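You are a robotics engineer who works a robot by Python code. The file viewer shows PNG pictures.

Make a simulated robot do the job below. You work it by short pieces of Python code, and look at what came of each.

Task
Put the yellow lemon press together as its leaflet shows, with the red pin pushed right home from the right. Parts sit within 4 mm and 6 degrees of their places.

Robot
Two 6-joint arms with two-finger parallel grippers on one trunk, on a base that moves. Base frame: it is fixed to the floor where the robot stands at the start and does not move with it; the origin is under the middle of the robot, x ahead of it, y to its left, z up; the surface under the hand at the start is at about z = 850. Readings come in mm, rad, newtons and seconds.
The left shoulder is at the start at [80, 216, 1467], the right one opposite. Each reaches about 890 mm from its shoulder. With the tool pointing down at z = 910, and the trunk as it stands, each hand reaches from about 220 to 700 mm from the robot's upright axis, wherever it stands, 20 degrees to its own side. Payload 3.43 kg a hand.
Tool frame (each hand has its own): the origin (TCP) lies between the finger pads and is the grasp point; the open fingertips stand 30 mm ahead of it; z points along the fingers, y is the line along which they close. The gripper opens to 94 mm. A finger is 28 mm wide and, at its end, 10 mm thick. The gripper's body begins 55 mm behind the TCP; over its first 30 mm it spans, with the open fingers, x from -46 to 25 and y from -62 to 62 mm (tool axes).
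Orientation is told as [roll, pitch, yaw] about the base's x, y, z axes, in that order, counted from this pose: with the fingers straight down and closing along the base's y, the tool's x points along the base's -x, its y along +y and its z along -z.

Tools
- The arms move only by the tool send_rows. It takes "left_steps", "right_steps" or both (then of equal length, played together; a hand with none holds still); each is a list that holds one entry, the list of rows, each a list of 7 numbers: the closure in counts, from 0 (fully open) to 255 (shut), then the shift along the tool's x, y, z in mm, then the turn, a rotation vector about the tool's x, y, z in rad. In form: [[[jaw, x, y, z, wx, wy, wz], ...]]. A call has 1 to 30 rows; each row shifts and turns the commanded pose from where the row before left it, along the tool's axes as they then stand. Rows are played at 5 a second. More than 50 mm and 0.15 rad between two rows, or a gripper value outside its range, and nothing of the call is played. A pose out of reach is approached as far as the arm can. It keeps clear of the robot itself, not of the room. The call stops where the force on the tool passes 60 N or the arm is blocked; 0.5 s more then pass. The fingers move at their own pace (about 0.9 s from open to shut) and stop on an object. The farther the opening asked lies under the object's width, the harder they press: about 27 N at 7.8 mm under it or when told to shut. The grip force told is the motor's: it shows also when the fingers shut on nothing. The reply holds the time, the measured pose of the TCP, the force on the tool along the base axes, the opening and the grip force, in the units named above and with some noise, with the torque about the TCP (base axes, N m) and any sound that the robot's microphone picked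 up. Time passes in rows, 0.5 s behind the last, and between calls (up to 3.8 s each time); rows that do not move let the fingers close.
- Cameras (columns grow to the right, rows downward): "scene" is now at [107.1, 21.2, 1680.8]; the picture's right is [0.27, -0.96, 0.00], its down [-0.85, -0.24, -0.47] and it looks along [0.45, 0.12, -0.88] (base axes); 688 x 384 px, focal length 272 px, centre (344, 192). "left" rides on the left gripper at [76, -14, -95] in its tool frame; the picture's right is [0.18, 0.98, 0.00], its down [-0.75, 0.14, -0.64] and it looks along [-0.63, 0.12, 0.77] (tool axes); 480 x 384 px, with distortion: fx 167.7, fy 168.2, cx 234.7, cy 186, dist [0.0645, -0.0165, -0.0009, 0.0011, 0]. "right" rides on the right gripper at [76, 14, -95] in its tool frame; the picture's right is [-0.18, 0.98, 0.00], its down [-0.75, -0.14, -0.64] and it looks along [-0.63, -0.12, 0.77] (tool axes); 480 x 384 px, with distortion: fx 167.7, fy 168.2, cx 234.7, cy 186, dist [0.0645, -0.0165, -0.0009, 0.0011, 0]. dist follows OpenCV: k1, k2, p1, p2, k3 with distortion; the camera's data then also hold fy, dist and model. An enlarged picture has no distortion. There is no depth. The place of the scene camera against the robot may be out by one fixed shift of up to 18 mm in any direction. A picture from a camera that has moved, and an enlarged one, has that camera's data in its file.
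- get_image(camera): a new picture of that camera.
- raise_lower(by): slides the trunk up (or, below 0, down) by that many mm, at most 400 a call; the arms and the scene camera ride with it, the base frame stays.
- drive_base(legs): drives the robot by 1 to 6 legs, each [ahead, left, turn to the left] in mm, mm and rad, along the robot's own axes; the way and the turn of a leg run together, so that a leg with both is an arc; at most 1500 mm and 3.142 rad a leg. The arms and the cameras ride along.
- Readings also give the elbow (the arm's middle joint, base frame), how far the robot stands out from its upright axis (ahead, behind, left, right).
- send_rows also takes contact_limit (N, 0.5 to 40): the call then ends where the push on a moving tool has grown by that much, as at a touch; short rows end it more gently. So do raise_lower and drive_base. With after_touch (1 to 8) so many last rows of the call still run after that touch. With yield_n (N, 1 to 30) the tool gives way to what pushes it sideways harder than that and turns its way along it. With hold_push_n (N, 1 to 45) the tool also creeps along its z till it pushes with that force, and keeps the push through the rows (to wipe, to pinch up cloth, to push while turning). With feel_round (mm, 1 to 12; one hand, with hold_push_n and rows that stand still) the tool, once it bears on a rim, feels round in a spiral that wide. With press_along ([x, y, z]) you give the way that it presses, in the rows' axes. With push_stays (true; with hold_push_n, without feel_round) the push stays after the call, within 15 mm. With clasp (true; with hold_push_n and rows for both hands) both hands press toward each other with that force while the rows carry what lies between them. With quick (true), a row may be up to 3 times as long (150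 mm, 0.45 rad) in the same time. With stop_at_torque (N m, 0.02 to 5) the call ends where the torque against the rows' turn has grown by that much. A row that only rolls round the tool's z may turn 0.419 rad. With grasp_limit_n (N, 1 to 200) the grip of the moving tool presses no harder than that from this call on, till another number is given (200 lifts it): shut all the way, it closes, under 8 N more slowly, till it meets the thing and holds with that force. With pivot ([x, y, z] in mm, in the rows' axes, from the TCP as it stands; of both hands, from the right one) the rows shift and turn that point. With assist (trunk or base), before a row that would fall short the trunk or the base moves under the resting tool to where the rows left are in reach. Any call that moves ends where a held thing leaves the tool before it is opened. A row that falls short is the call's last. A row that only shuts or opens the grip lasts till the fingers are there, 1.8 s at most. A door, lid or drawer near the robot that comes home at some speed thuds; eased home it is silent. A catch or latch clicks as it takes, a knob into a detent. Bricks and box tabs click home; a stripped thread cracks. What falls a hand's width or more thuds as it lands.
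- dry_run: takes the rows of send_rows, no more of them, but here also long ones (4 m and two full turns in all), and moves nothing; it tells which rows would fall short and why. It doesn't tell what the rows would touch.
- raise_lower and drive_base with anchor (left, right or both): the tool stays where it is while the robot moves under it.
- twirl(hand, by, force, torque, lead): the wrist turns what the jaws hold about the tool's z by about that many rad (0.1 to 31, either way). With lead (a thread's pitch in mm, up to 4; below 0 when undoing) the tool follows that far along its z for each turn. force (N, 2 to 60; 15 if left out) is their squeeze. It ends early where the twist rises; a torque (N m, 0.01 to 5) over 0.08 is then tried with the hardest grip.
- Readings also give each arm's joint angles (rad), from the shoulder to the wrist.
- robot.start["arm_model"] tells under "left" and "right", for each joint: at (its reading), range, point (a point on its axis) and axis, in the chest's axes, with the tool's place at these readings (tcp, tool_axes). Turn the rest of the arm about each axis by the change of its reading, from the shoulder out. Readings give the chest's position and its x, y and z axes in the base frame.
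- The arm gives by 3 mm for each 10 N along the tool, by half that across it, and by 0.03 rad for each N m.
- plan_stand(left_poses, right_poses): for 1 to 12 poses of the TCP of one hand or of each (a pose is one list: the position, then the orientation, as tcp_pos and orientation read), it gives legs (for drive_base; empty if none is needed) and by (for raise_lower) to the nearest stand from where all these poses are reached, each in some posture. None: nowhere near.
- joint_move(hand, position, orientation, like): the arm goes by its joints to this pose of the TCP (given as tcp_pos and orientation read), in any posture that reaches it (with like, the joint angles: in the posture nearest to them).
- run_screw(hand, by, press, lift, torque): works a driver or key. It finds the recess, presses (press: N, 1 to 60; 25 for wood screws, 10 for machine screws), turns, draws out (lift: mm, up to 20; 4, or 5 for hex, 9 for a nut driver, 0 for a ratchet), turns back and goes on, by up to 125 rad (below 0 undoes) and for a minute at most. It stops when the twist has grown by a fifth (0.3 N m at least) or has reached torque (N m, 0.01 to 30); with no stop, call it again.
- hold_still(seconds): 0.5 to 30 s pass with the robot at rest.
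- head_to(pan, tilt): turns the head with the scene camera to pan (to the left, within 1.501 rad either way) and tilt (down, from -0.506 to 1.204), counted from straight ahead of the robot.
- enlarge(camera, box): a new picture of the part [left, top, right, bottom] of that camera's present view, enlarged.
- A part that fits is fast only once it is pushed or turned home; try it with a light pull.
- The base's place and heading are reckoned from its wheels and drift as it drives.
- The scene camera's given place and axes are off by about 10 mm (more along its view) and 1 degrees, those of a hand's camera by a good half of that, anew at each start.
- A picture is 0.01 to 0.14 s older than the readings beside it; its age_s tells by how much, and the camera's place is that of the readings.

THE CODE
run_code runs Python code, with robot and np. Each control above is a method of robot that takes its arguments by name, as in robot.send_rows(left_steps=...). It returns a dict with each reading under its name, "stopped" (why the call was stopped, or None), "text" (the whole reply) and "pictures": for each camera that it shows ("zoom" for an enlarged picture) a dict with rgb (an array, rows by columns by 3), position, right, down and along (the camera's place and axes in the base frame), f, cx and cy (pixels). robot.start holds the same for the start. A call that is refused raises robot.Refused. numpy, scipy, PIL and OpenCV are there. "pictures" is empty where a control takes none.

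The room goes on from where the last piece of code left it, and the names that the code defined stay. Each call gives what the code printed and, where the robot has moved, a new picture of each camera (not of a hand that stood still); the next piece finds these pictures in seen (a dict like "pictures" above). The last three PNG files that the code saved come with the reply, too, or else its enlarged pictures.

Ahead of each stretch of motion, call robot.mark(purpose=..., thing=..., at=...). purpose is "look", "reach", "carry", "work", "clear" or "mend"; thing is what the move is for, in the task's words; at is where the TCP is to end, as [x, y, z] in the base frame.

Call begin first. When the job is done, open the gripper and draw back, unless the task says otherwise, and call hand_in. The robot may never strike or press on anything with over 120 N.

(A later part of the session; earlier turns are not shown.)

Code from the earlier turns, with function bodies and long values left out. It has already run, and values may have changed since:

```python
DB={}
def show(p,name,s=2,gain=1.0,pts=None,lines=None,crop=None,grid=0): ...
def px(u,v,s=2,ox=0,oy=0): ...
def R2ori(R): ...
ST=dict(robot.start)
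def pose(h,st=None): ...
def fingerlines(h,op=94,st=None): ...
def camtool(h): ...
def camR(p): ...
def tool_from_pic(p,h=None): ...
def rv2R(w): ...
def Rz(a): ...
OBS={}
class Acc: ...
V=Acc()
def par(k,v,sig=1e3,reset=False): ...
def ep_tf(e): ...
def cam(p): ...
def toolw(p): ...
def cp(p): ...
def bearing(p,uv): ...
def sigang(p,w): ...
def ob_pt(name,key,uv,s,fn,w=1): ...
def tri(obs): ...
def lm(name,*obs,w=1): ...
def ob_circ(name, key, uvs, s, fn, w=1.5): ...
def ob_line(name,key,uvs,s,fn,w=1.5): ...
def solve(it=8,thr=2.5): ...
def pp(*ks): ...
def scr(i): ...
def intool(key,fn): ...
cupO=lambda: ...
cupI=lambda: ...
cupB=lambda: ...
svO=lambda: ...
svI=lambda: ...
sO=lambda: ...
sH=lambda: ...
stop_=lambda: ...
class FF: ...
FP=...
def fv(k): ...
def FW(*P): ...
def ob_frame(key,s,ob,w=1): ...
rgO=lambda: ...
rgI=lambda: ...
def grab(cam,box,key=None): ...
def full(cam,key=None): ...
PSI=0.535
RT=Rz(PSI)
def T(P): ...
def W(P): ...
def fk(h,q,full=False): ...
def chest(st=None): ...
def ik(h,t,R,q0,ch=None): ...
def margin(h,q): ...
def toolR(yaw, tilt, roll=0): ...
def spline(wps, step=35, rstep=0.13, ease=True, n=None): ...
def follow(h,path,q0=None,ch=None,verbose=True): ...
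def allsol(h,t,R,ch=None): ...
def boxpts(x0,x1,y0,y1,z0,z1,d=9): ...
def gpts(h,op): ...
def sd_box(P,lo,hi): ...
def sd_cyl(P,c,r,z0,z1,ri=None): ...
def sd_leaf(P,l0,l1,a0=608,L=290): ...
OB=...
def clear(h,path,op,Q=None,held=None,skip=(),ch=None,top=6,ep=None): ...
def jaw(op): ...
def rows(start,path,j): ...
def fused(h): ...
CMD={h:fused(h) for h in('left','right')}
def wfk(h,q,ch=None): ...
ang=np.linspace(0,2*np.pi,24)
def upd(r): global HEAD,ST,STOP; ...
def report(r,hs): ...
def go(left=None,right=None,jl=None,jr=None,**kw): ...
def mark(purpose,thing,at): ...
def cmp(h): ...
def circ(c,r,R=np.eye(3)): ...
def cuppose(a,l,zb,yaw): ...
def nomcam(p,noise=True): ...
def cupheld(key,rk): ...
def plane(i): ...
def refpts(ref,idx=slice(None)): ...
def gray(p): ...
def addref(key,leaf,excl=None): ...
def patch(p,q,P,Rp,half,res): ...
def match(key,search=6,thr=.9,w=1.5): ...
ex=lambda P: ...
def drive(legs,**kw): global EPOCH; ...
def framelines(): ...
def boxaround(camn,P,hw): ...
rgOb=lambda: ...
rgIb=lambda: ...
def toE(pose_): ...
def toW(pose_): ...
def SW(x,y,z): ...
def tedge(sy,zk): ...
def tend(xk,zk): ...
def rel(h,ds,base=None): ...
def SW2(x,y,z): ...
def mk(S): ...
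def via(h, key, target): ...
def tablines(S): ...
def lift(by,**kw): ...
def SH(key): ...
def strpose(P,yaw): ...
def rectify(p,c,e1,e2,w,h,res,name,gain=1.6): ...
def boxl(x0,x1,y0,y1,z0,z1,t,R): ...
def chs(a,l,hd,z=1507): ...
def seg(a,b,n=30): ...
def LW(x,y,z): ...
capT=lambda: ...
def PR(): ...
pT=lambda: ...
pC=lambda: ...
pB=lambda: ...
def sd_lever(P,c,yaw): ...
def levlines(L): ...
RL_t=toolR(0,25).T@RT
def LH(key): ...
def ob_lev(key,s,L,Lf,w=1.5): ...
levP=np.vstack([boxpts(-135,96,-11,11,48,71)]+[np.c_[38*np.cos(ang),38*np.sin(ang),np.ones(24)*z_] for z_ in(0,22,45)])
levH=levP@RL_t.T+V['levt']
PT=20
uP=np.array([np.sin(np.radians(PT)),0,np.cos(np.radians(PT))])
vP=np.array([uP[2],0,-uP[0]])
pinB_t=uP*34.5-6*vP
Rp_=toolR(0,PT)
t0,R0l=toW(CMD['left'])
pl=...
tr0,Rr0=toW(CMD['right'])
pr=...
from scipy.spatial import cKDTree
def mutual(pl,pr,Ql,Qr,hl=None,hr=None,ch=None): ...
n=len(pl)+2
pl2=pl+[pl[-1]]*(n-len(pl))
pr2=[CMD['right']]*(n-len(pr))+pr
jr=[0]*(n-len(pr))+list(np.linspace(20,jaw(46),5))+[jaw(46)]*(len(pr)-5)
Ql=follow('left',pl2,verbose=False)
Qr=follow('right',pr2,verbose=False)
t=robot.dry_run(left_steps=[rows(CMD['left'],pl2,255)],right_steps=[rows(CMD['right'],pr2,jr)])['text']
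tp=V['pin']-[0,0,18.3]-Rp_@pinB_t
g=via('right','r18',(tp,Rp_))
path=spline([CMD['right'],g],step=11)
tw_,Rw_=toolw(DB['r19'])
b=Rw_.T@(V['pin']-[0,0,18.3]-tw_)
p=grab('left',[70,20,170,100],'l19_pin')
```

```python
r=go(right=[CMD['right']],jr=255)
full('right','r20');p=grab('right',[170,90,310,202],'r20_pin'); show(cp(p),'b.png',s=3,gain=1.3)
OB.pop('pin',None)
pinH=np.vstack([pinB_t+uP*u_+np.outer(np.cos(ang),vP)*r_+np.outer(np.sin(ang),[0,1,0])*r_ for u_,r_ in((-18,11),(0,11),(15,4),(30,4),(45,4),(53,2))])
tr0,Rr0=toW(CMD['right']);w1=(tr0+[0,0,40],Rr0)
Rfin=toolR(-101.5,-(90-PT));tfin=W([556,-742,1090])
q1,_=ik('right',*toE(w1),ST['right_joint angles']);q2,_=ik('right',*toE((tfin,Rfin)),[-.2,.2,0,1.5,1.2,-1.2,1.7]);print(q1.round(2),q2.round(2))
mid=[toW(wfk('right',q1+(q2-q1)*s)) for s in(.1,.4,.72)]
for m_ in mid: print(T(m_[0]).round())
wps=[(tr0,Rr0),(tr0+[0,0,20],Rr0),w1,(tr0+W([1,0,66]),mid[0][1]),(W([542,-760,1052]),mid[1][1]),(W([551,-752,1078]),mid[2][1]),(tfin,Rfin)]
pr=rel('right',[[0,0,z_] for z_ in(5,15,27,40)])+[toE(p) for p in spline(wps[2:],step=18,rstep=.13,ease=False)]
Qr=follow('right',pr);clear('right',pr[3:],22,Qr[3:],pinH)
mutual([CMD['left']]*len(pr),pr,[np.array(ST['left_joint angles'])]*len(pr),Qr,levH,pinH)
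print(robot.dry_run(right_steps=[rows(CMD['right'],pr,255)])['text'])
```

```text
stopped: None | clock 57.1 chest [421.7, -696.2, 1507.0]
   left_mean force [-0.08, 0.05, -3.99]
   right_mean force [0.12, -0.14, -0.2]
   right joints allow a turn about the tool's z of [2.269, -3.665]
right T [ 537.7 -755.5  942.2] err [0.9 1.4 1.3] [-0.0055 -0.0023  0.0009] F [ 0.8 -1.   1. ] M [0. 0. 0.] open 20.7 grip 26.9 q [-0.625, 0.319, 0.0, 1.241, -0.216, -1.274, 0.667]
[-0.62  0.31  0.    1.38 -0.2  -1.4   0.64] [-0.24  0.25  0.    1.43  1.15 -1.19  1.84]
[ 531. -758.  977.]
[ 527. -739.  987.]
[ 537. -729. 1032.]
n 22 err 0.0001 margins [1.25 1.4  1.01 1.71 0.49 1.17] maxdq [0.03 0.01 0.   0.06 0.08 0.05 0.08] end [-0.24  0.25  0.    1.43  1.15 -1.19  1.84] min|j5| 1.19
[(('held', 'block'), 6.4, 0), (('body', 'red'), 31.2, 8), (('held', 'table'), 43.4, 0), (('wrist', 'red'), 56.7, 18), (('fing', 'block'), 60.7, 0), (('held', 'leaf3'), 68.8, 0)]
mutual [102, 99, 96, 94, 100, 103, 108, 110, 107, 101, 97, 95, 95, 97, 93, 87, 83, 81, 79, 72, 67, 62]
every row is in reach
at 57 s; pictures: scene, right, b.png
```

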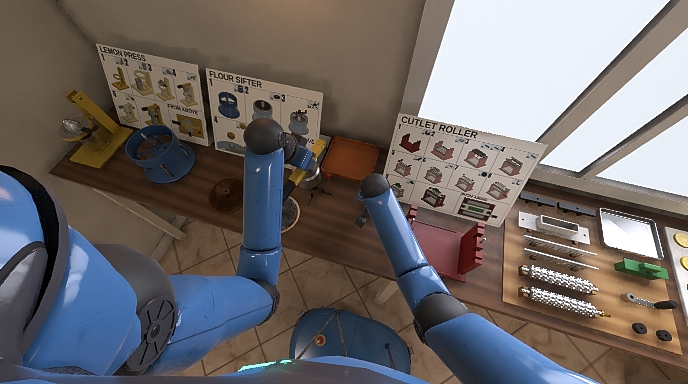

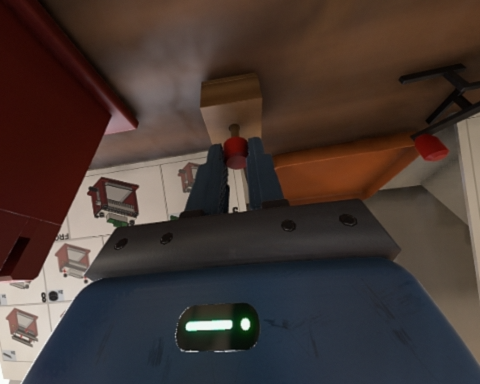

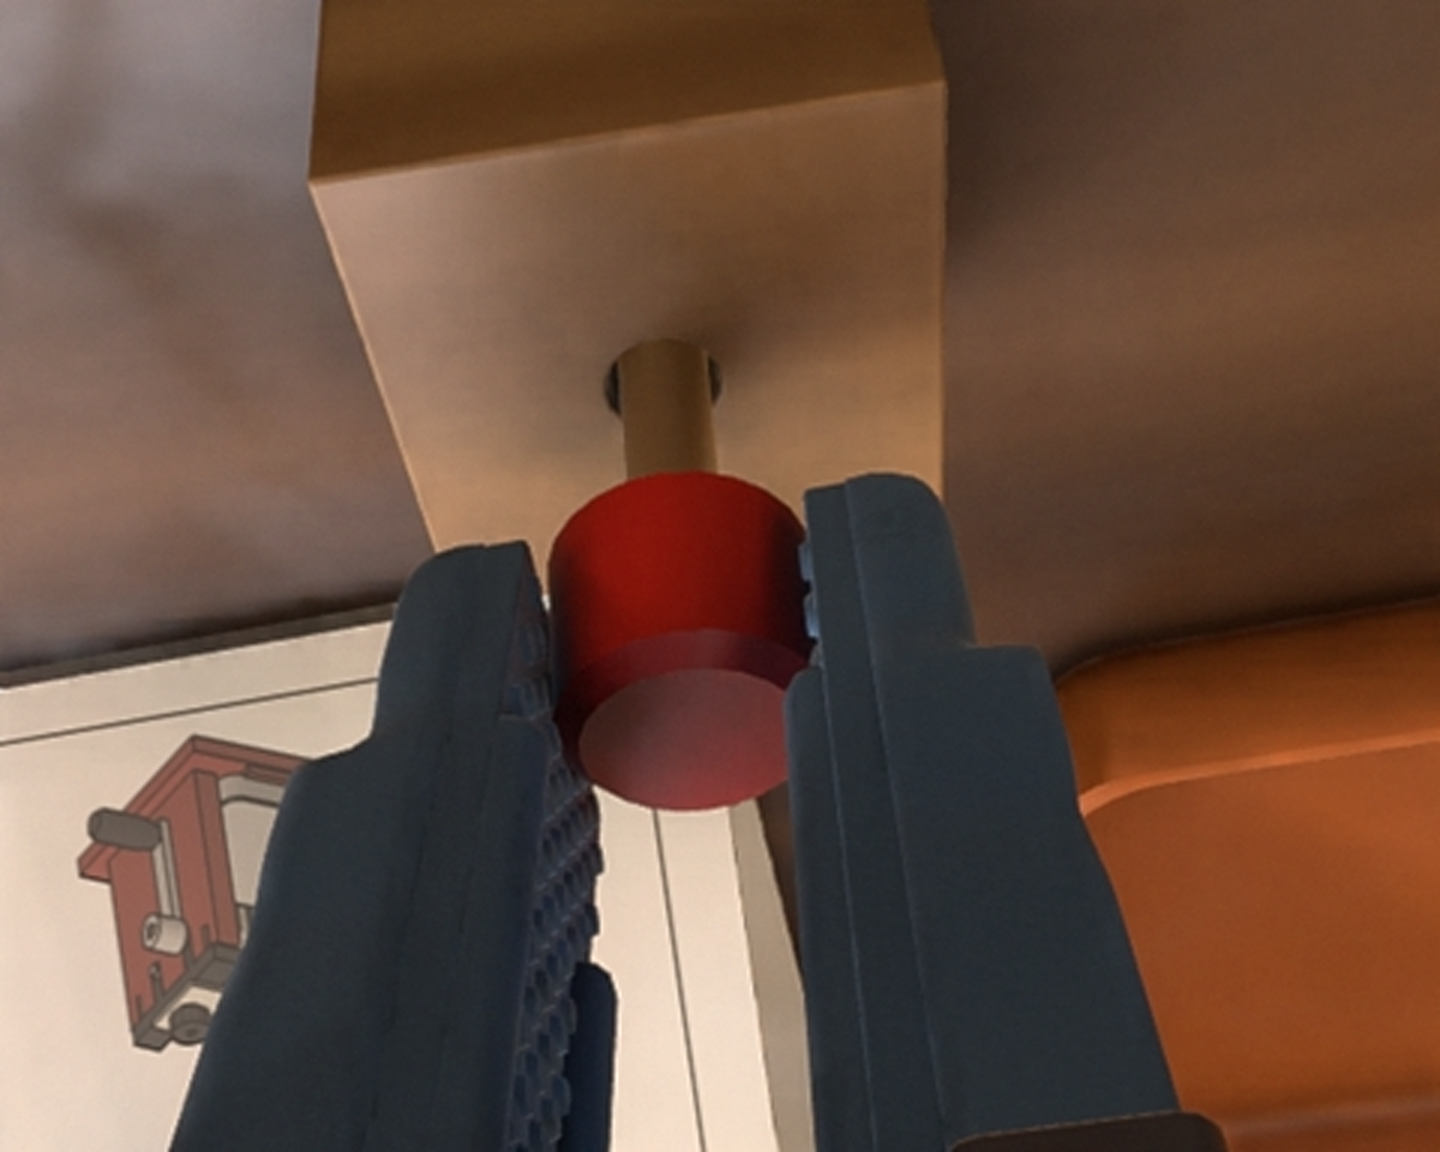

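```python
pr=pr[:-1]+spline([pr[-2],pr[-1]],ease=False,n=3)[1:]
mark('carry','red pin',pr[-1][0])
r=go(right=pr,jr=255)
full('right','r21');full('left','l21')
tw_,Rw_=toolw(DB['r21']);pl_=[pinH[i*24:(i+1)*24]@Rw_.T+tw_ for i in range(6)]
p=grab('right',[170,80,300,184],'r21_pin'); show(cp(p),'a.png',s=3,gain=1.3)
p=grab('left',boxaround('left',pl_[2].mean(0),65),'l21_pin'); show(cp(p),'b.png',s=3,gain=1.3,pts=[q.mean(0) for q in pl_])
p=grab('scene',boxaround('scene',pl_[2].mean(0),57),'s21_pin'); show(cp(p),'c.png',s=2,gain=1.3,pts=[q.mean(0) for q in pl_])
```

```text
stopped: None | clock 62.1 chest [421.8, -696.1, 1507.0]
   right joints allow a turn about the tool's z of [1.047, -4.712]
right T [ 560.9 -733.7 1091.4] err [2.1 1.  1.3] [-0.0046  0.0001  0.0002] F [ 0.1 -0.1 -0.7] M [-0.03  0.01 -0.04] open 20.7 grip 27.0 q [-0.243, 0.251, 0.0, 1.428, 1.141, -1.192, 1.841]
at 62 s; pictures: scene, right, a.png, b.png, c.png
```

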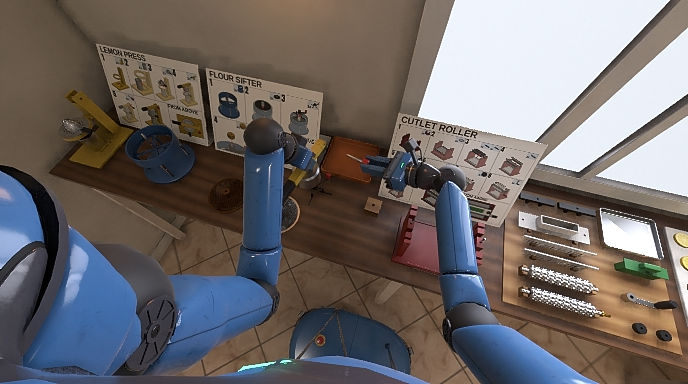

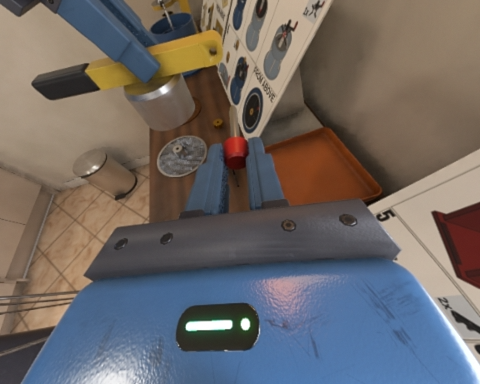

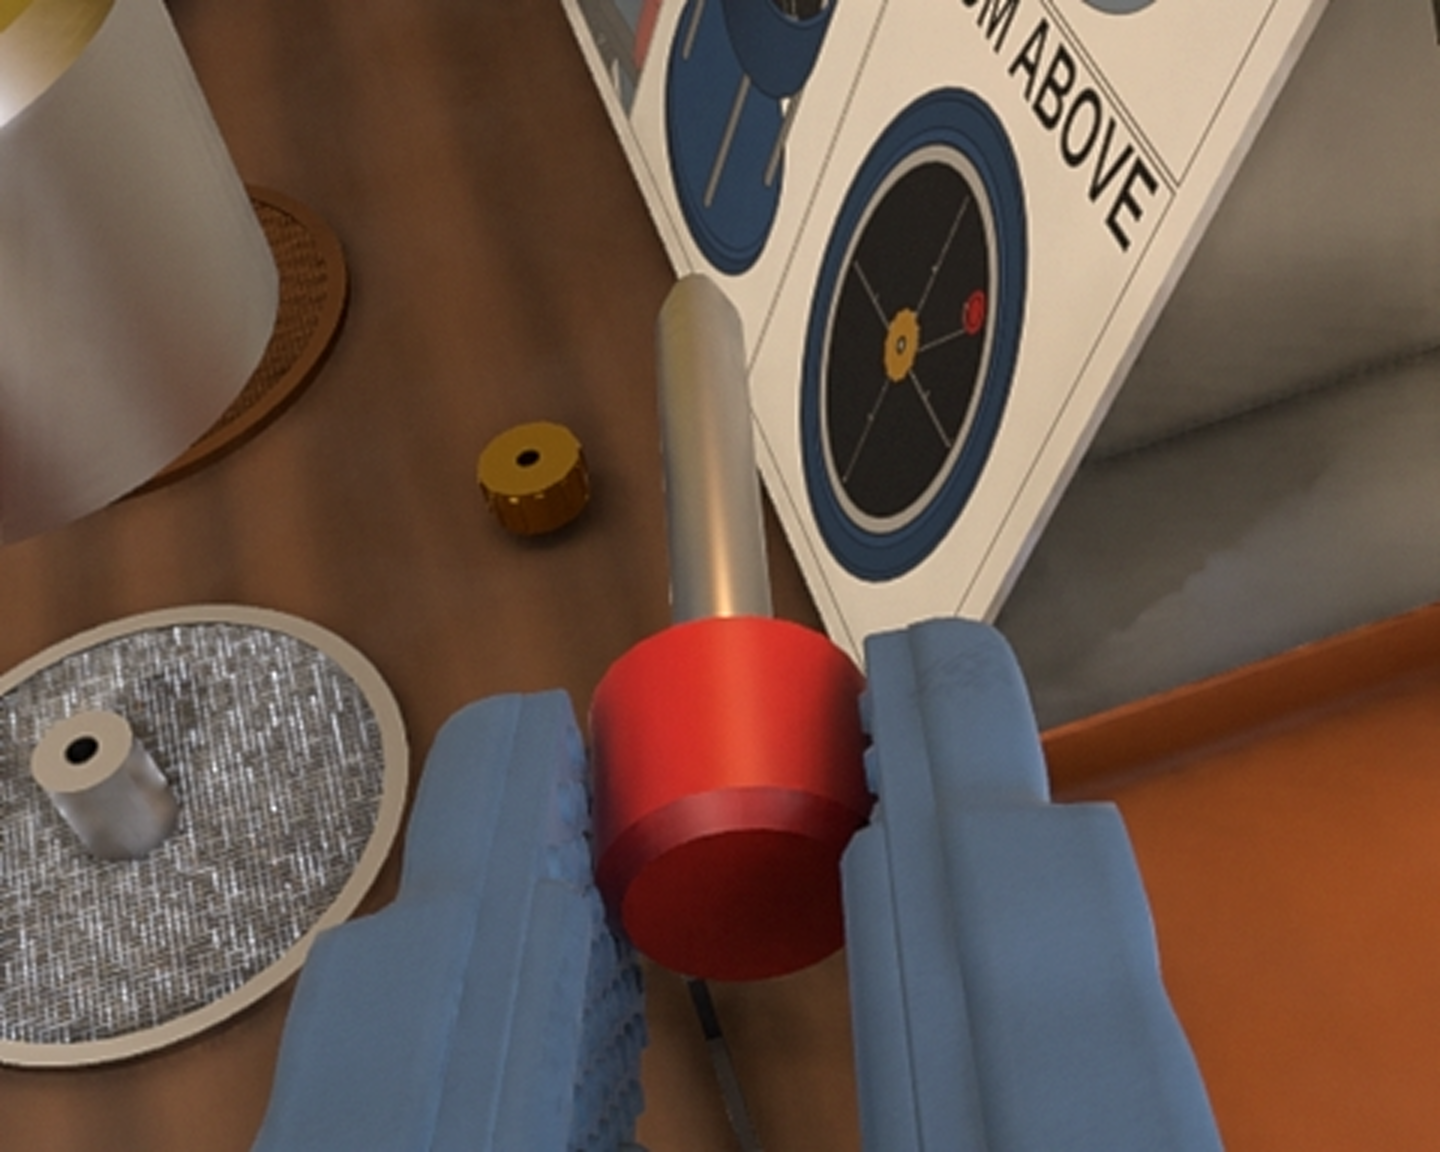

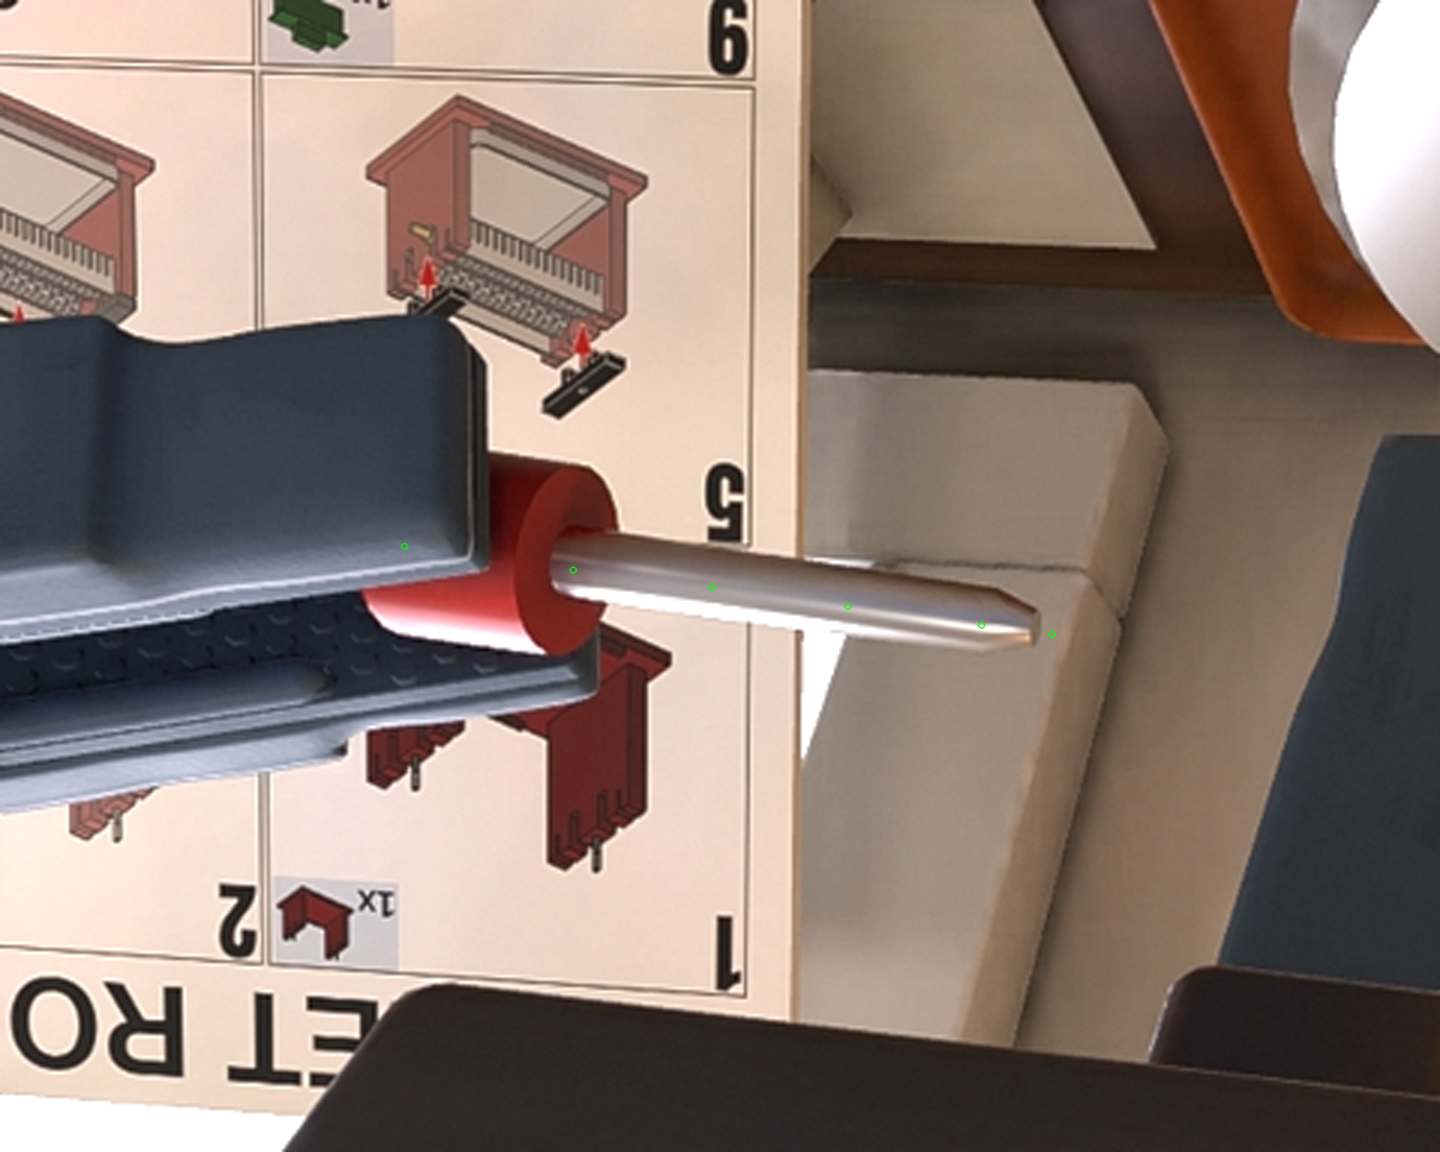

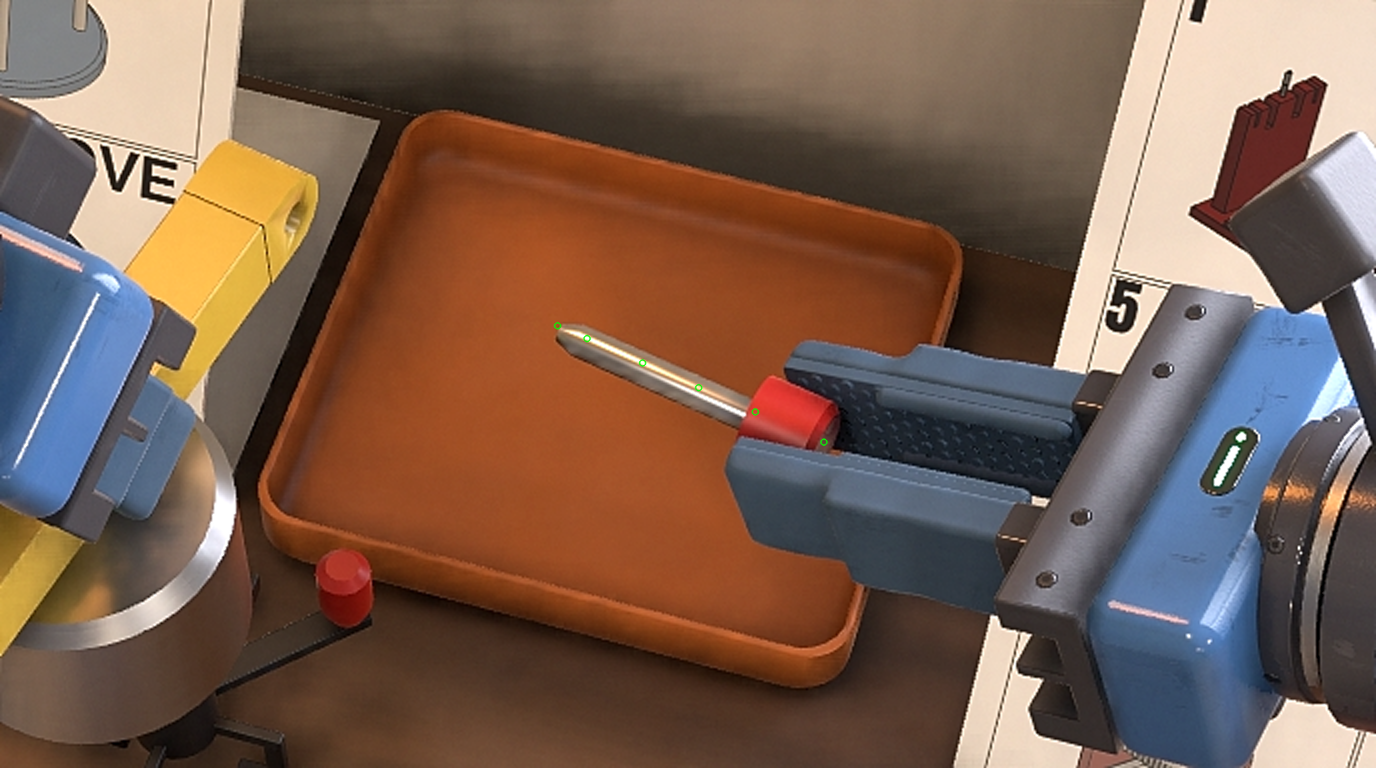

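```python
def ob_cyl(name,key,uvs,s,fn,w=1.5):
    p=DB[key];Bs=np.array([bearing(p,px(*uv,s)) for uv in uvs]);sg=sigang(p,w)
    def f():
        o,R=cam(p);c,u,rad=fn();D=Bs@R.T;n=np.cross(D,u);n/=np.linalg.norm(n,axis=1)[:,None];return (np.abs(n@(c-o))-rad)/np.linalg.norm(c-o)/sg
    OBS[name+'@'+key]=f
par('pinb',[5.5,0,34.3],[1,.5,1]);par('pina',[np.radians(PT),0],[.04,.02]);par('pinS',52.5);par('pinr',3.9)
def pin_tool():
    a,b=V['pina'];Rq=rv2R([b,0,0])@rv2R([0,a,0]);return V['pinb'],Rq
def PH(key,u_):
    t,R=toolw(DB[key]);b,Rq=pin_tool();return t+R@(b+Rq[:,2]*u_),R@Rq
def pcirc(key,u_,r_):
    def f():
        c,R=PH(key,u_ if not callable(u_) else u_());return c,r_,R
    return f
def pshaft(key):
    def f():
        c,R=PH(key,25);return c,R[:,2],V['pinr']
    return f
ob_cyl('sh','r21_pin',[(657,340),(671,615),(744,330),(773,610)],3,pshaft('r21'),w=1)
ob_circ('pT','r21_pin',[(623,915),(740,981),(750,828)],3,pcirc('r21',lambda:-V['pinL'],9));ob_circ('pB','r21_pin',[(730,616)],3,pcirc('r21',0,11))
ob_cyl('sh','l21_pin',[(650,536),(950,578),(650,609),(950,648)],3,pshaft('r21'),w=1);ob_pt('ptip','l21_pin',(1036,627),3,lambda:PH('r21',V['pinS'])[0]);ob_circ('pB','l21_pin',[(515,575),(550,654),(582,464)],3,pcirc('r21',0,11))
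ob_cyl('sh','s21_pin',[(600,333),(740,393),(600,365),(735,424)],2,pshaft('r21'));ob_pt('ptip','s21_pin',(559,333),2,lambda:PH('r21',V['pinS'])[0])
for i,uv in enumerate([(1045,579),(1080,517),(1162,370),(1196,312)]): ob_pt('Rscr%d'%i,'s21_pin',uv,2,intool('r21',lambda i=i:scr(i)))
lm('nut',('r21_pin',(527,458),3));lm('hub2',('r21_pin',(82,750),3));match('l21_pin');grab('left',[280,70,480,250],'l21_a');match('l21_a');grab('right',[200,0,350,140],'r21_a');match('r21_a')
ob_lev('l18_lev',3,dict(sL=(680,1049),yR=(670,141),yL=(1079,222)),LH('l18'),w=2)
ob_circ('capT','l18_lev',[(366,495),(1062,525),(648,273),(935,708),(455,661)],3,lambda:(LH('l18')(0,0,V['Lc']),34))
ob_lev('s21_pin',2,dict(sL=(183,193),sR=(262,225)),LH('l21'))
OBS.pop('capT@l15_lev')
solve();pp('pinb','pina','pinS','pinr','levt','levr','Lt','Lc','Ls');print(np.degrees(V['pina']),V['pinb']@uP)
p=grab('right',[110,10,260,130],'r21_lev'); show(cp(p),'a.png',s=3,gain=1.3,lines=levlines(LH('l21')),pts=[LH('l21')(85,-11,V['Lt']-11)])
```

```text
l21_pin matched 10 [0.5 0.1]
l21_a matched 49 [-0.9 -0.1]
r21_a matched 28 [-1.5  0.6]
cost 148.3 iters 4 N 468
  big tip3@l0_f [0.6 2.9]
pinb [ 5.8769  0.0792 34.4568] +- [0.3 0.2 0.5]
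pina [0.3498 0.0032] +- [0.007 0.005]
pinS [52.] +- [0.5]
pinr [4.] +- [0.1]
levt [35.0247  0.1583 75.0349] +- [0.8 0.5 1.4]
levr [0.0032 0.0017 0.0013] +- [0.007 0.005 0.003]
Lt [70.6] +- [1.4]
Lc [46.8] +- [1.4]
Ls [72.2] +- [0.5]
[20.04413186  0.18473291] 34.38883806714893
at 62 s; pictures: a.png
```

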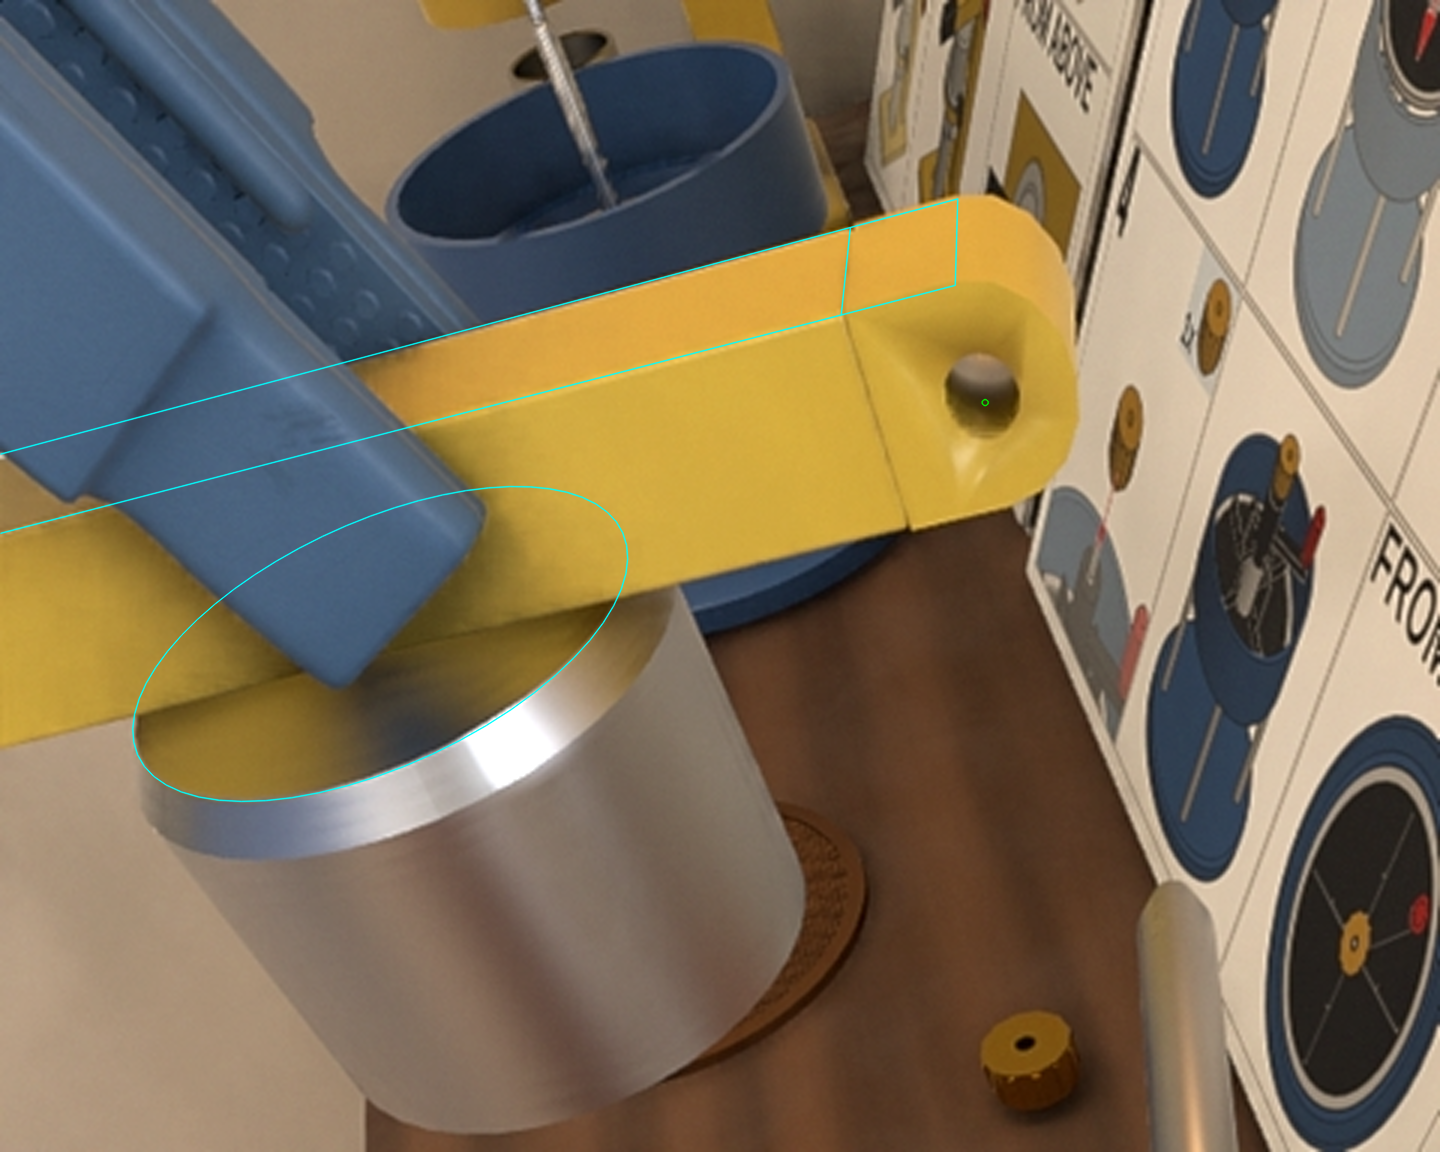

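```python
par('Lh',60);par('Lhx',85,.3);par('Lcb',0,1.)
ob_lev('r21_lev',3,dict(sL=(853,226),sR=(842,314)),LH('l21'));ob_pt('eye','r21_lev',(982,394),3,lambda:LH('l21')(V['Lhx'],-11,V['Lh']))
ob_circ('capB','r21_lev',[(480,1133),(700,1058),(804,900)],3,lambda:(LH('l21')(0,0,0),38))
solve();pp('Lh','Lt','Lhx','levr','z0')
cw,Cw=toW(chest());b0=T(cw);h0=np.arctan2(Cw[1,0],Cw[0,0])-PSI;print(b0,np.degrees(h0))
th=np.radians(12)-h0;D=Rz(-h0-th/2)@np.array([28-b0[0],-32-b0[1],0])/np.sinc(th/2/np.pi);print(D,th)
def swept(h):
    t,R=toW(CMD[h]);out=[]
    for s_ in np.linspace(0.001,1,40):
        d=W(Rz(h0+th*s_/2)@D*s_*np.sinc(th*s_/2/np.pi));out.append((Rz(th*s_)@(t-cw)+cw+d,Rz(th*s_)@R))
    return out
sl,sr=swept('left'),swept('right');print(T(sl[-1][0]),T(sr[-1][0]))
clear('left',sl,22,None,levH,ep=0);clear('right',sr,22,None,pinH,ep=0)
```

```text
cost 149.0 iters 4 N 471
  big tip3@l0_f [0.6 2.9]
Lh [62.2] +- [0.8]
Lt [72.3] +- [0.7]
Lhx [84.9] +- [0.3]
levr [0.0011 0.0007 0.0015] +- [0.007 0.004 0.003]
z0 [850.4] +- [0.9]
[   5.70787927 -824.23167597 1507.0079462 ] 0.4579571352571945
[108.30238874 786.46489776   0.        ] 0.2014466503960805
[ 453.3828081   319.35073945 1130.04129971] [ 550.61945345  159.01375748 1090.02661731]
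[(('held', 'post'), 20.6, 28), (('held', 'strainer'), 33.6, 38), (('held', 'col'), 41.6, 39), (('held', 'sifter'), 69.6, 24), (('fing', 'post'), 71.2, 25), (('held', 'ring'), 72.6, 38)]
[(('body', 'post'), 39.7, 36), (('body', 'red'), 46.8, 0), (('fing', 'post'), 56.2, 33), (('wrist', 'red'), 56.8, 0), (('held', 'post'), 72.7, 33), (('held', 'col'), 79.1, 39)]
at 62 s; pictures: none, as the robot has not moved
```

```python
mark('carry','lever of the lemon press',W([479,341,1061]))
r=drive([[float(D[0]),float(D[1]),float(th)]])
full('left','l22');full('right','r22');full('scene','s22')
```

```text
stopped: None | clock 66.8 chest [54.7, -18.3, 1506.6]
left T [ 469.5  299.5 1130.4] err [0. 0. 0.] [0. 0. 0.] F [ 0.3 -1.  -3.8] M [-0.01 -0.06  0.03] open 21.8 grip 26.9 q [0.182, 0.056, 0.0, 2.185, 0.169, -1.829, -0.311]
right T [ 564.7  137.  1091.3] err [0. 0. 0.] [0. 0. 0.] F [-0.4 -0.3 -0.7] M [ 0.04  0.02 -0.01] open 20.7 grip 27.1 q [-0.241, 0.25, 0.0, 1.428, 1.14, -1.194, 1.841]
base [ 39.1 -42.    0. ] 0.18499999999999994 [591.0, 397.0, 377.0, 350.0]
at 67 s; pictures: scene, right, left
```

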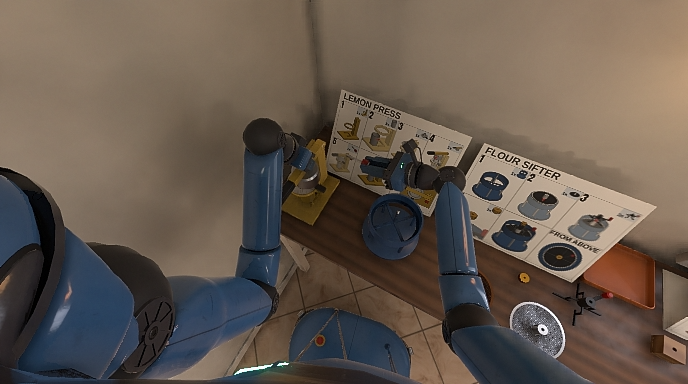

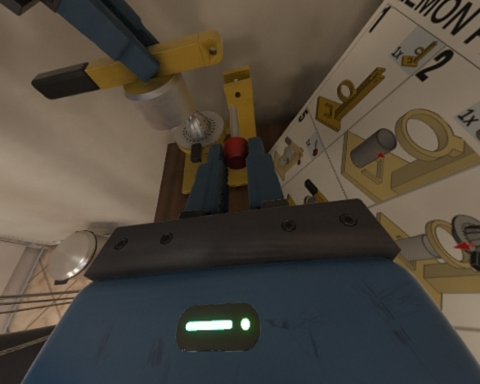

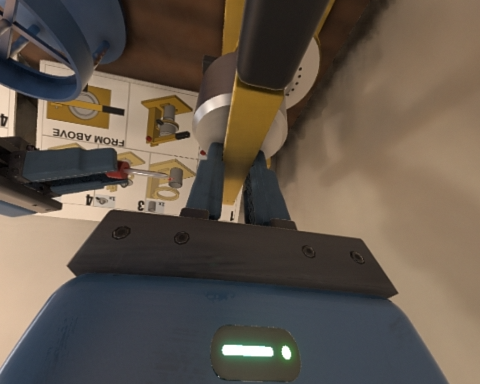

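```python
grab('scene',[320,85,480,185],'s22_a');grab('scene',[470,140,660,275],'s22_b')
for k in('s22_a','s22_b'): match(k,search=40)
solve();pp('ep3')
grab('right',[265,0,480,230],'r22_a');grab('left',[30,70,210,225],'l22_a')
for k in('s22_a','s22_b','r22_a','l22_a'): match(k)
solve();pp('ep3')
strS=lambda:(FW(0,0,V['Fzr']+2.5),50)
p=grab('right',[165,20,285,150],'r22_f'); show(cp(p),'a.png',s=3,gain=2,lines=levlines(LH('l22'))+[circ(*strS())],pts=[FW(*FP[k]) for k in FP]+[PH('r22',V['pinS'])[0]])
p=grab('scene',[270,130,384,200],'s22_f'); show(cp(p),'b.png',s=2,gain=1.8,lines=levlines(LH('l22'))+[circ(*strS())],pts=[FW(*FP[k]) for k in FP]+[PH('r22',V['pinS'])[0]])
def inF(P): return (P-FW(0,0,0))@Rz(V['Fyaw'])
def levstate(key):
    L=LH(key);print('cap',inF(L(0,0,V['Lh']))-[0,0,V['Fzh']],'eye',inF(L(V['Lhx'],0,V['Lh']))-[V['Fxh'],0,V['Fzh']],'roll',np.degrees((L(0,1,0)-L(0,0,0))[2]).round(2))
np.set_printoptions(precision=3);levstate('l22')
```

```text
s22_a matched 54 [-12.5  -3.8]
s22_b matched 46 [-16.1  -6.8]
cost 151.3 iters 4 N 483
  big tip3@l0_f [0.6 2.9]
ep3 [-0.3633 -1.4192  0.0124 -0.0387  0.      0.0001] +- [0.642 0.794 0.001 0.27  0.    0.   ]
s22_a matched 57 [-0. -0.]
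s22_b matched 46 [-0.  0.]
r22_a matched 34 [0.2 0.1]
l22_a matched 40 [-0.   1.6]
cost 156.1 iters 4 N 495
  big tip3@l0_f [0.7 2.9]
ep3 [-0.7738 -1.6419  0.0126 -0.0326  0.      0.    ] +- [0.599 0.705 0.001 0.262 0.    0.   ]
cap [-16.33  -36.227  68.337] eye [-16.405 -36.912  68.264] roll -0.08
at 67 s; pictures: a.png, b.png
```

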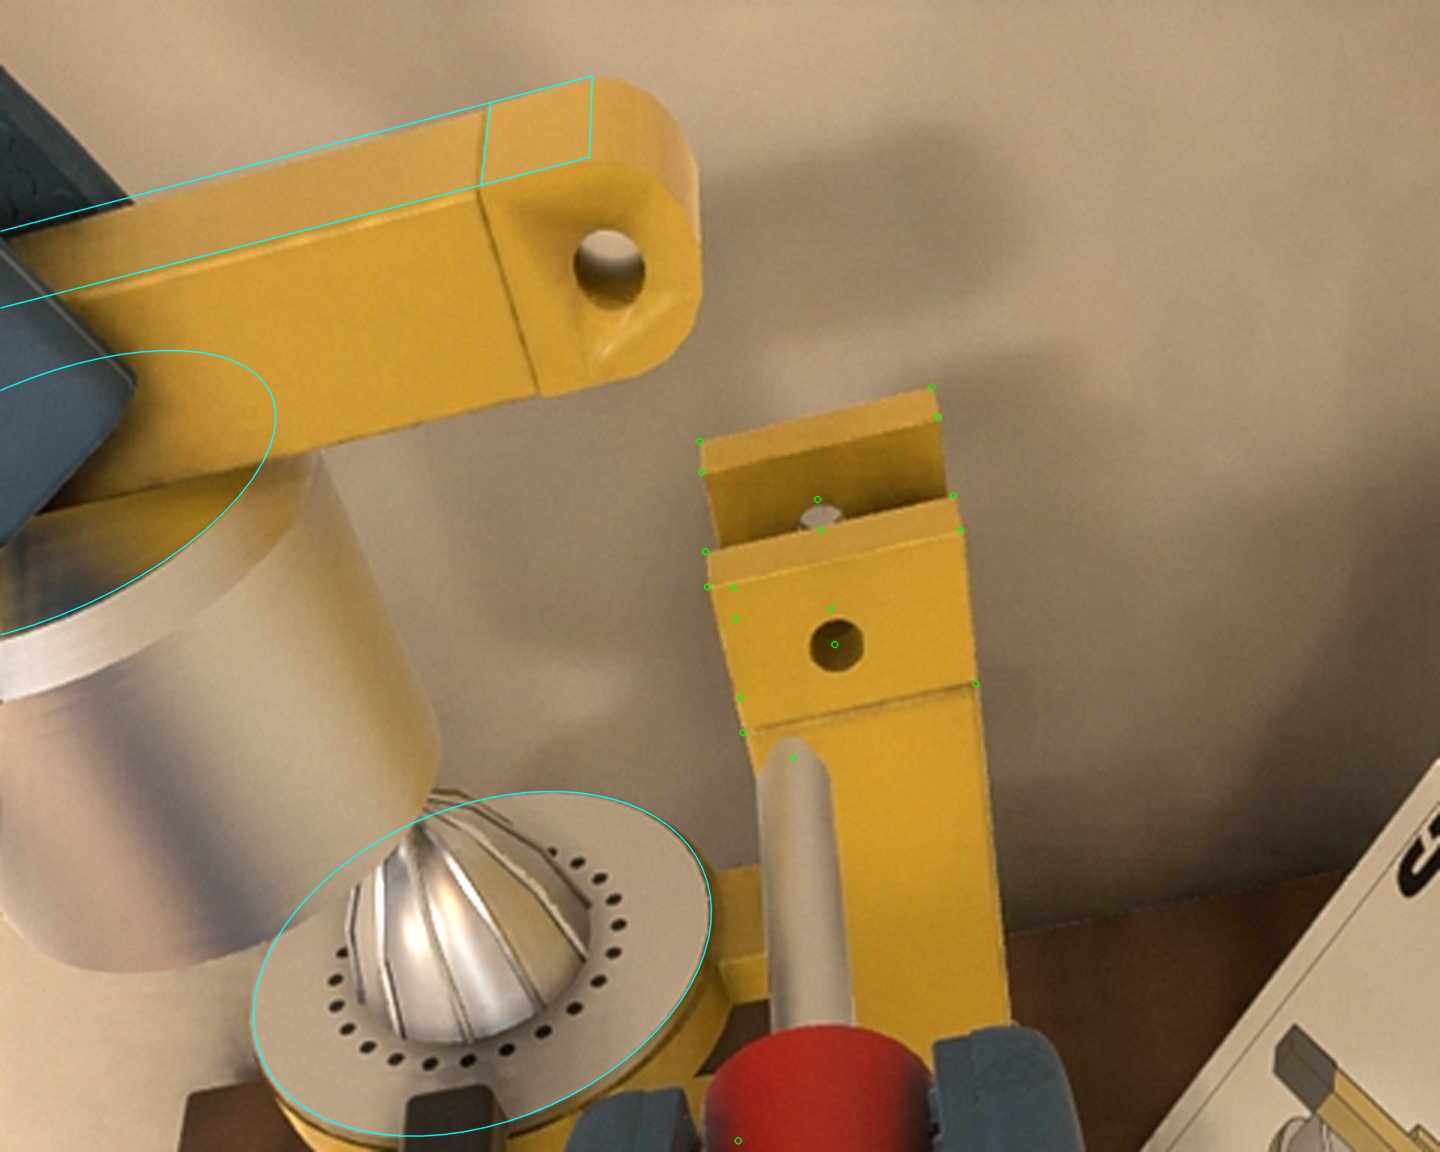

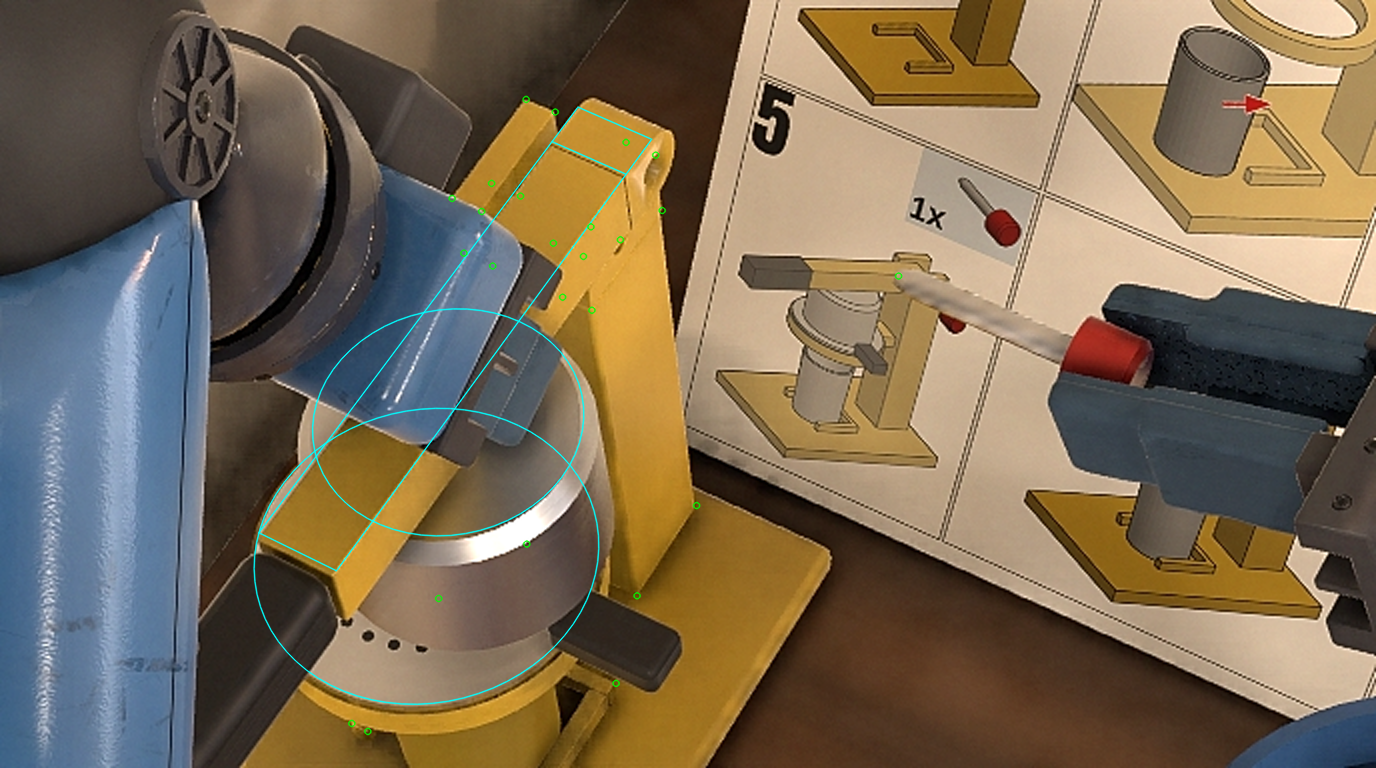

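```python
ob_frame('r22_f',3,dict(lFL=(698,442),lFR=(702,474),lBL=(934,387),lBR=(939,417),rFL=(706,552),rFR=(708,589),rBL=(955,496),rBR=(962,530),hRo=(837,645)))
ob_lev('r22_f',3,dict(sL=(486,110),sR=(479,189)),LH('l22'));ob_pt('eye','r22_f',(609,269),3,lambda:LH('l22')(V['Lhx'],-11,V['Lh']))
ob_lev('s22_f',2,dict(sL=(551,143),sR=(626,175),yR=(335,572)),LH('l22'))
solve();levstate('l22')
def levpose(d=(0,0,0)):
    Rl_=RL_t@rv2R(V['levr']);R=Rz(V['Fyaw'])@Rl_.T
    return FW(V['Fxh']+d[0],d[1],V['Fzh']+d[2])-R@(V['levt']+Rl_@np.array([V['Lhx'],0,V['Lh']])),R
def pinpose(depth,dx=0,dz=0):
    # depth: how far the tip is past the right cheek's outer face
    b,Rq=pin_tool();R=Rz(V['Fyaw'])@np.array([[0,1,0],[0,0,1],[1,0,0.]])@Rq.T
    return FW(V['Fxh']+dx,-V['Fw']+depth,V['Fzh']+dz)-R@(b+Rq[:,2]*V['pinS']),R
def pinstate(key):
    o=np.array([V['Fxh'],-V['Fw'],V['Fzh']]);print('tip',inF(PH(key,V['pinS'])[0])-o,'head face',inF(PH(key,0)[0])-o)
pinstate('r22')
pl=spline([CMD['left']]+[via('left','l22',levpose(d)) for d in((-4,-6,54),(-1,0,28))],step=9)
pr=spline([CMD['right'],via('right','r22',pinpose(-18))],n=len(pl))
levH=levP@RL_t.T+V['levt']
Ql=follow('left',pl);clear('left',pl,22,Ql,levH);pe=pr+[via('right','r22',pinpose(52))];Qr=follow('right',pe);clear('right',pe,22,Qr)
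le=pl+[via('left','l22',levpose())];mutual(le,pe,follow('left',le),Qr)
print(robot.dry_run(left_steps=[rows(CMD['left'],le,255)],right_steps=[rows(CMD['right'],pe,255)])['text'])
```

```text
cost 163.0 iters 2 N 495
  big tip3@l0_f [0.7 2.7]
cap [-16.938 -36.365  68.238] eye [-17.133 -37.059  68.113] roll -0.08
tip [ -3.585 -90.845  45.457] head face [  -3.914 -142.83    45.538]
n 9 err 0.0001 margins [1.61 1.21 0.39 2.67 0.18 2.61] maxdq [0.02 0.01 0.   0.02 0.01 0.03 0.01] end [ 0.26  0.08  0.    2.02  0.19 -1.69 -0.39] min|j5| 1.69
[(('held', 'col'), 0.8, 8), (('held', 'strainer'), 14.3, 8), (('held', 'ring'), 31.5, 8), (('fing', 'col'), 43.6, 8), (('fing', 'strainer'), 44.0, 8), (('body', 'wall'), 54.7, 8)]
n 10 err 0.0 margins [1.38 1.41 0.77 1.57 0.83 1.17] maxdq [0.11 0.17 0.   0.27 0.07 0.14 0.08] end [-0.49  0.56  0.    0.8   1.29 -0.86  1.59] min|j5| 0.86
[(('fing', 'col'), 1.8, 9), (('body', 'post'), 40.4, 5), (('fing', 'strainer'), 51.3, 9), (('fing', 'ring'), 52.3, 9), (('body', 'sifter'), 53.0, 8), (('wrist', 'post'), 53.8, 8)]
n 10 err 0.0001 margins [1.61 1.2  0.39 2.67 0.18 2.59] maxdq [0.02 0.03 0.   0.06 0.01 0.09 0.02] end [ 0.26  0.05  0.    1.96  0.19 -1.61 -0.41] min|j5| 1.61
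mutual [103, 101, 99, 96, 92, 85, 77, 71, 68, 23]
every row is in reach
at 67 s; pictures: scene
```

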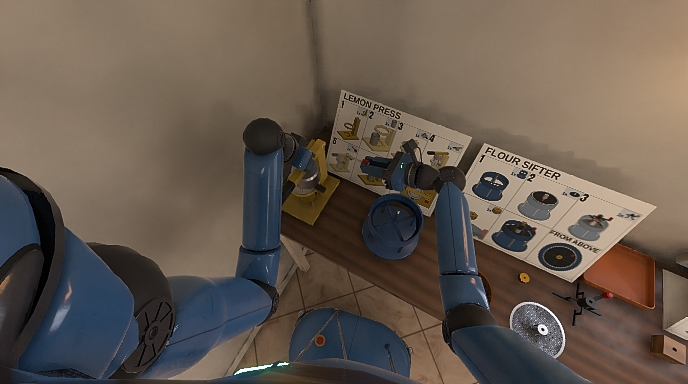

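```python
mark('carry','lever of the lemon press',le[-1][0])
r=go(left=pl,jl=255,right=pr,jr=255)
def snap(n,s=3):
    full('left','l%d'%n);full('right','r%d'%n)
    grab('right',[265,0,480,260],'r%d_a'%n);grab('left',[20,70,215,225],'l%d_a'%n);match('r%d_a'%n);match('l%d_a'%n);solve(thr=3)
    L=LH('l%d'%n);pts=[FW(*FP[k]) for k in FP if k[0] in 'rlh']+[PH('r%d'%n,V['pinS'])[0],L(V['Lhx'],-11,V['Lh'])]+[L(V['Ls'],y,V['Lt']) for y in(11,-11)]
    p=grab('right',boxaround('right',FW(80,-15,V['Fzh']+8),60),'r%d_f'%n); show(cp(p),'a.png',s=3,gain=2,pts=pts)
    p=grab('scene',boxaround('scene',FW(60,-30,V['Fzh']),57),'s%d_f'%n); show(cp(p),'b.png',s=4,gain=1.8,pts=pts,crop=[170,30,520,310])
    p=grab('left',boxaround('left',FW(80,-25,V['Fzh']),70),'l%d_f'%n); show(cp(p),'c.png',s=3,gain=2,pts=pts)
    levstate('l%d'%n);pinstate('r%d'%n)
snap(23)
```

```text
stopped: None | clock 69.0 chest [53.7, -16.7, 1507.3]
   left joints allow a turn about the tool's z of [2.618, -3.316]
   right joints allow a turn about the tool's z of [1.222, -4.538]
left T [ 485.8  338.7 1089.8] err [-0.2  3.  -0.3] [-0.004  0.001  0.001] F [-0.2 -0.2 -3.7] M [-0.01 -0.1   0.  ] open 21.8 grip 26.8 q [0.262, 0.077, 0.0, 2.018, 0.195, -1.695, -0.396]
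right T [ 570.6  211.7 1044.6] err [ 1.   1.9 -1.1] [-0.004  0.001  0.001] F [-0.3 -0.2 -0.6] M [-0.02  0.03  0.02] open 20.7 grip 26.8 q [-0.372, 0.4, 0.0, 1.065, 1.218, -0.998, 1.67]
r23_a matched 18 [-0.9  0.6]
l23_a matched 25 [-1.   0.9]
cost 165.1 iters 2 N 507
cap [-1.47   2.761 27.468] eye [-1.656  2.824 27.447] roll -0.23
tip [  0.728 -15.591  -0.925] head face [  0.801 -67.57   -0.715]
at 69 s; pictures: scene, right, left, a.png, b.png, c.png
```

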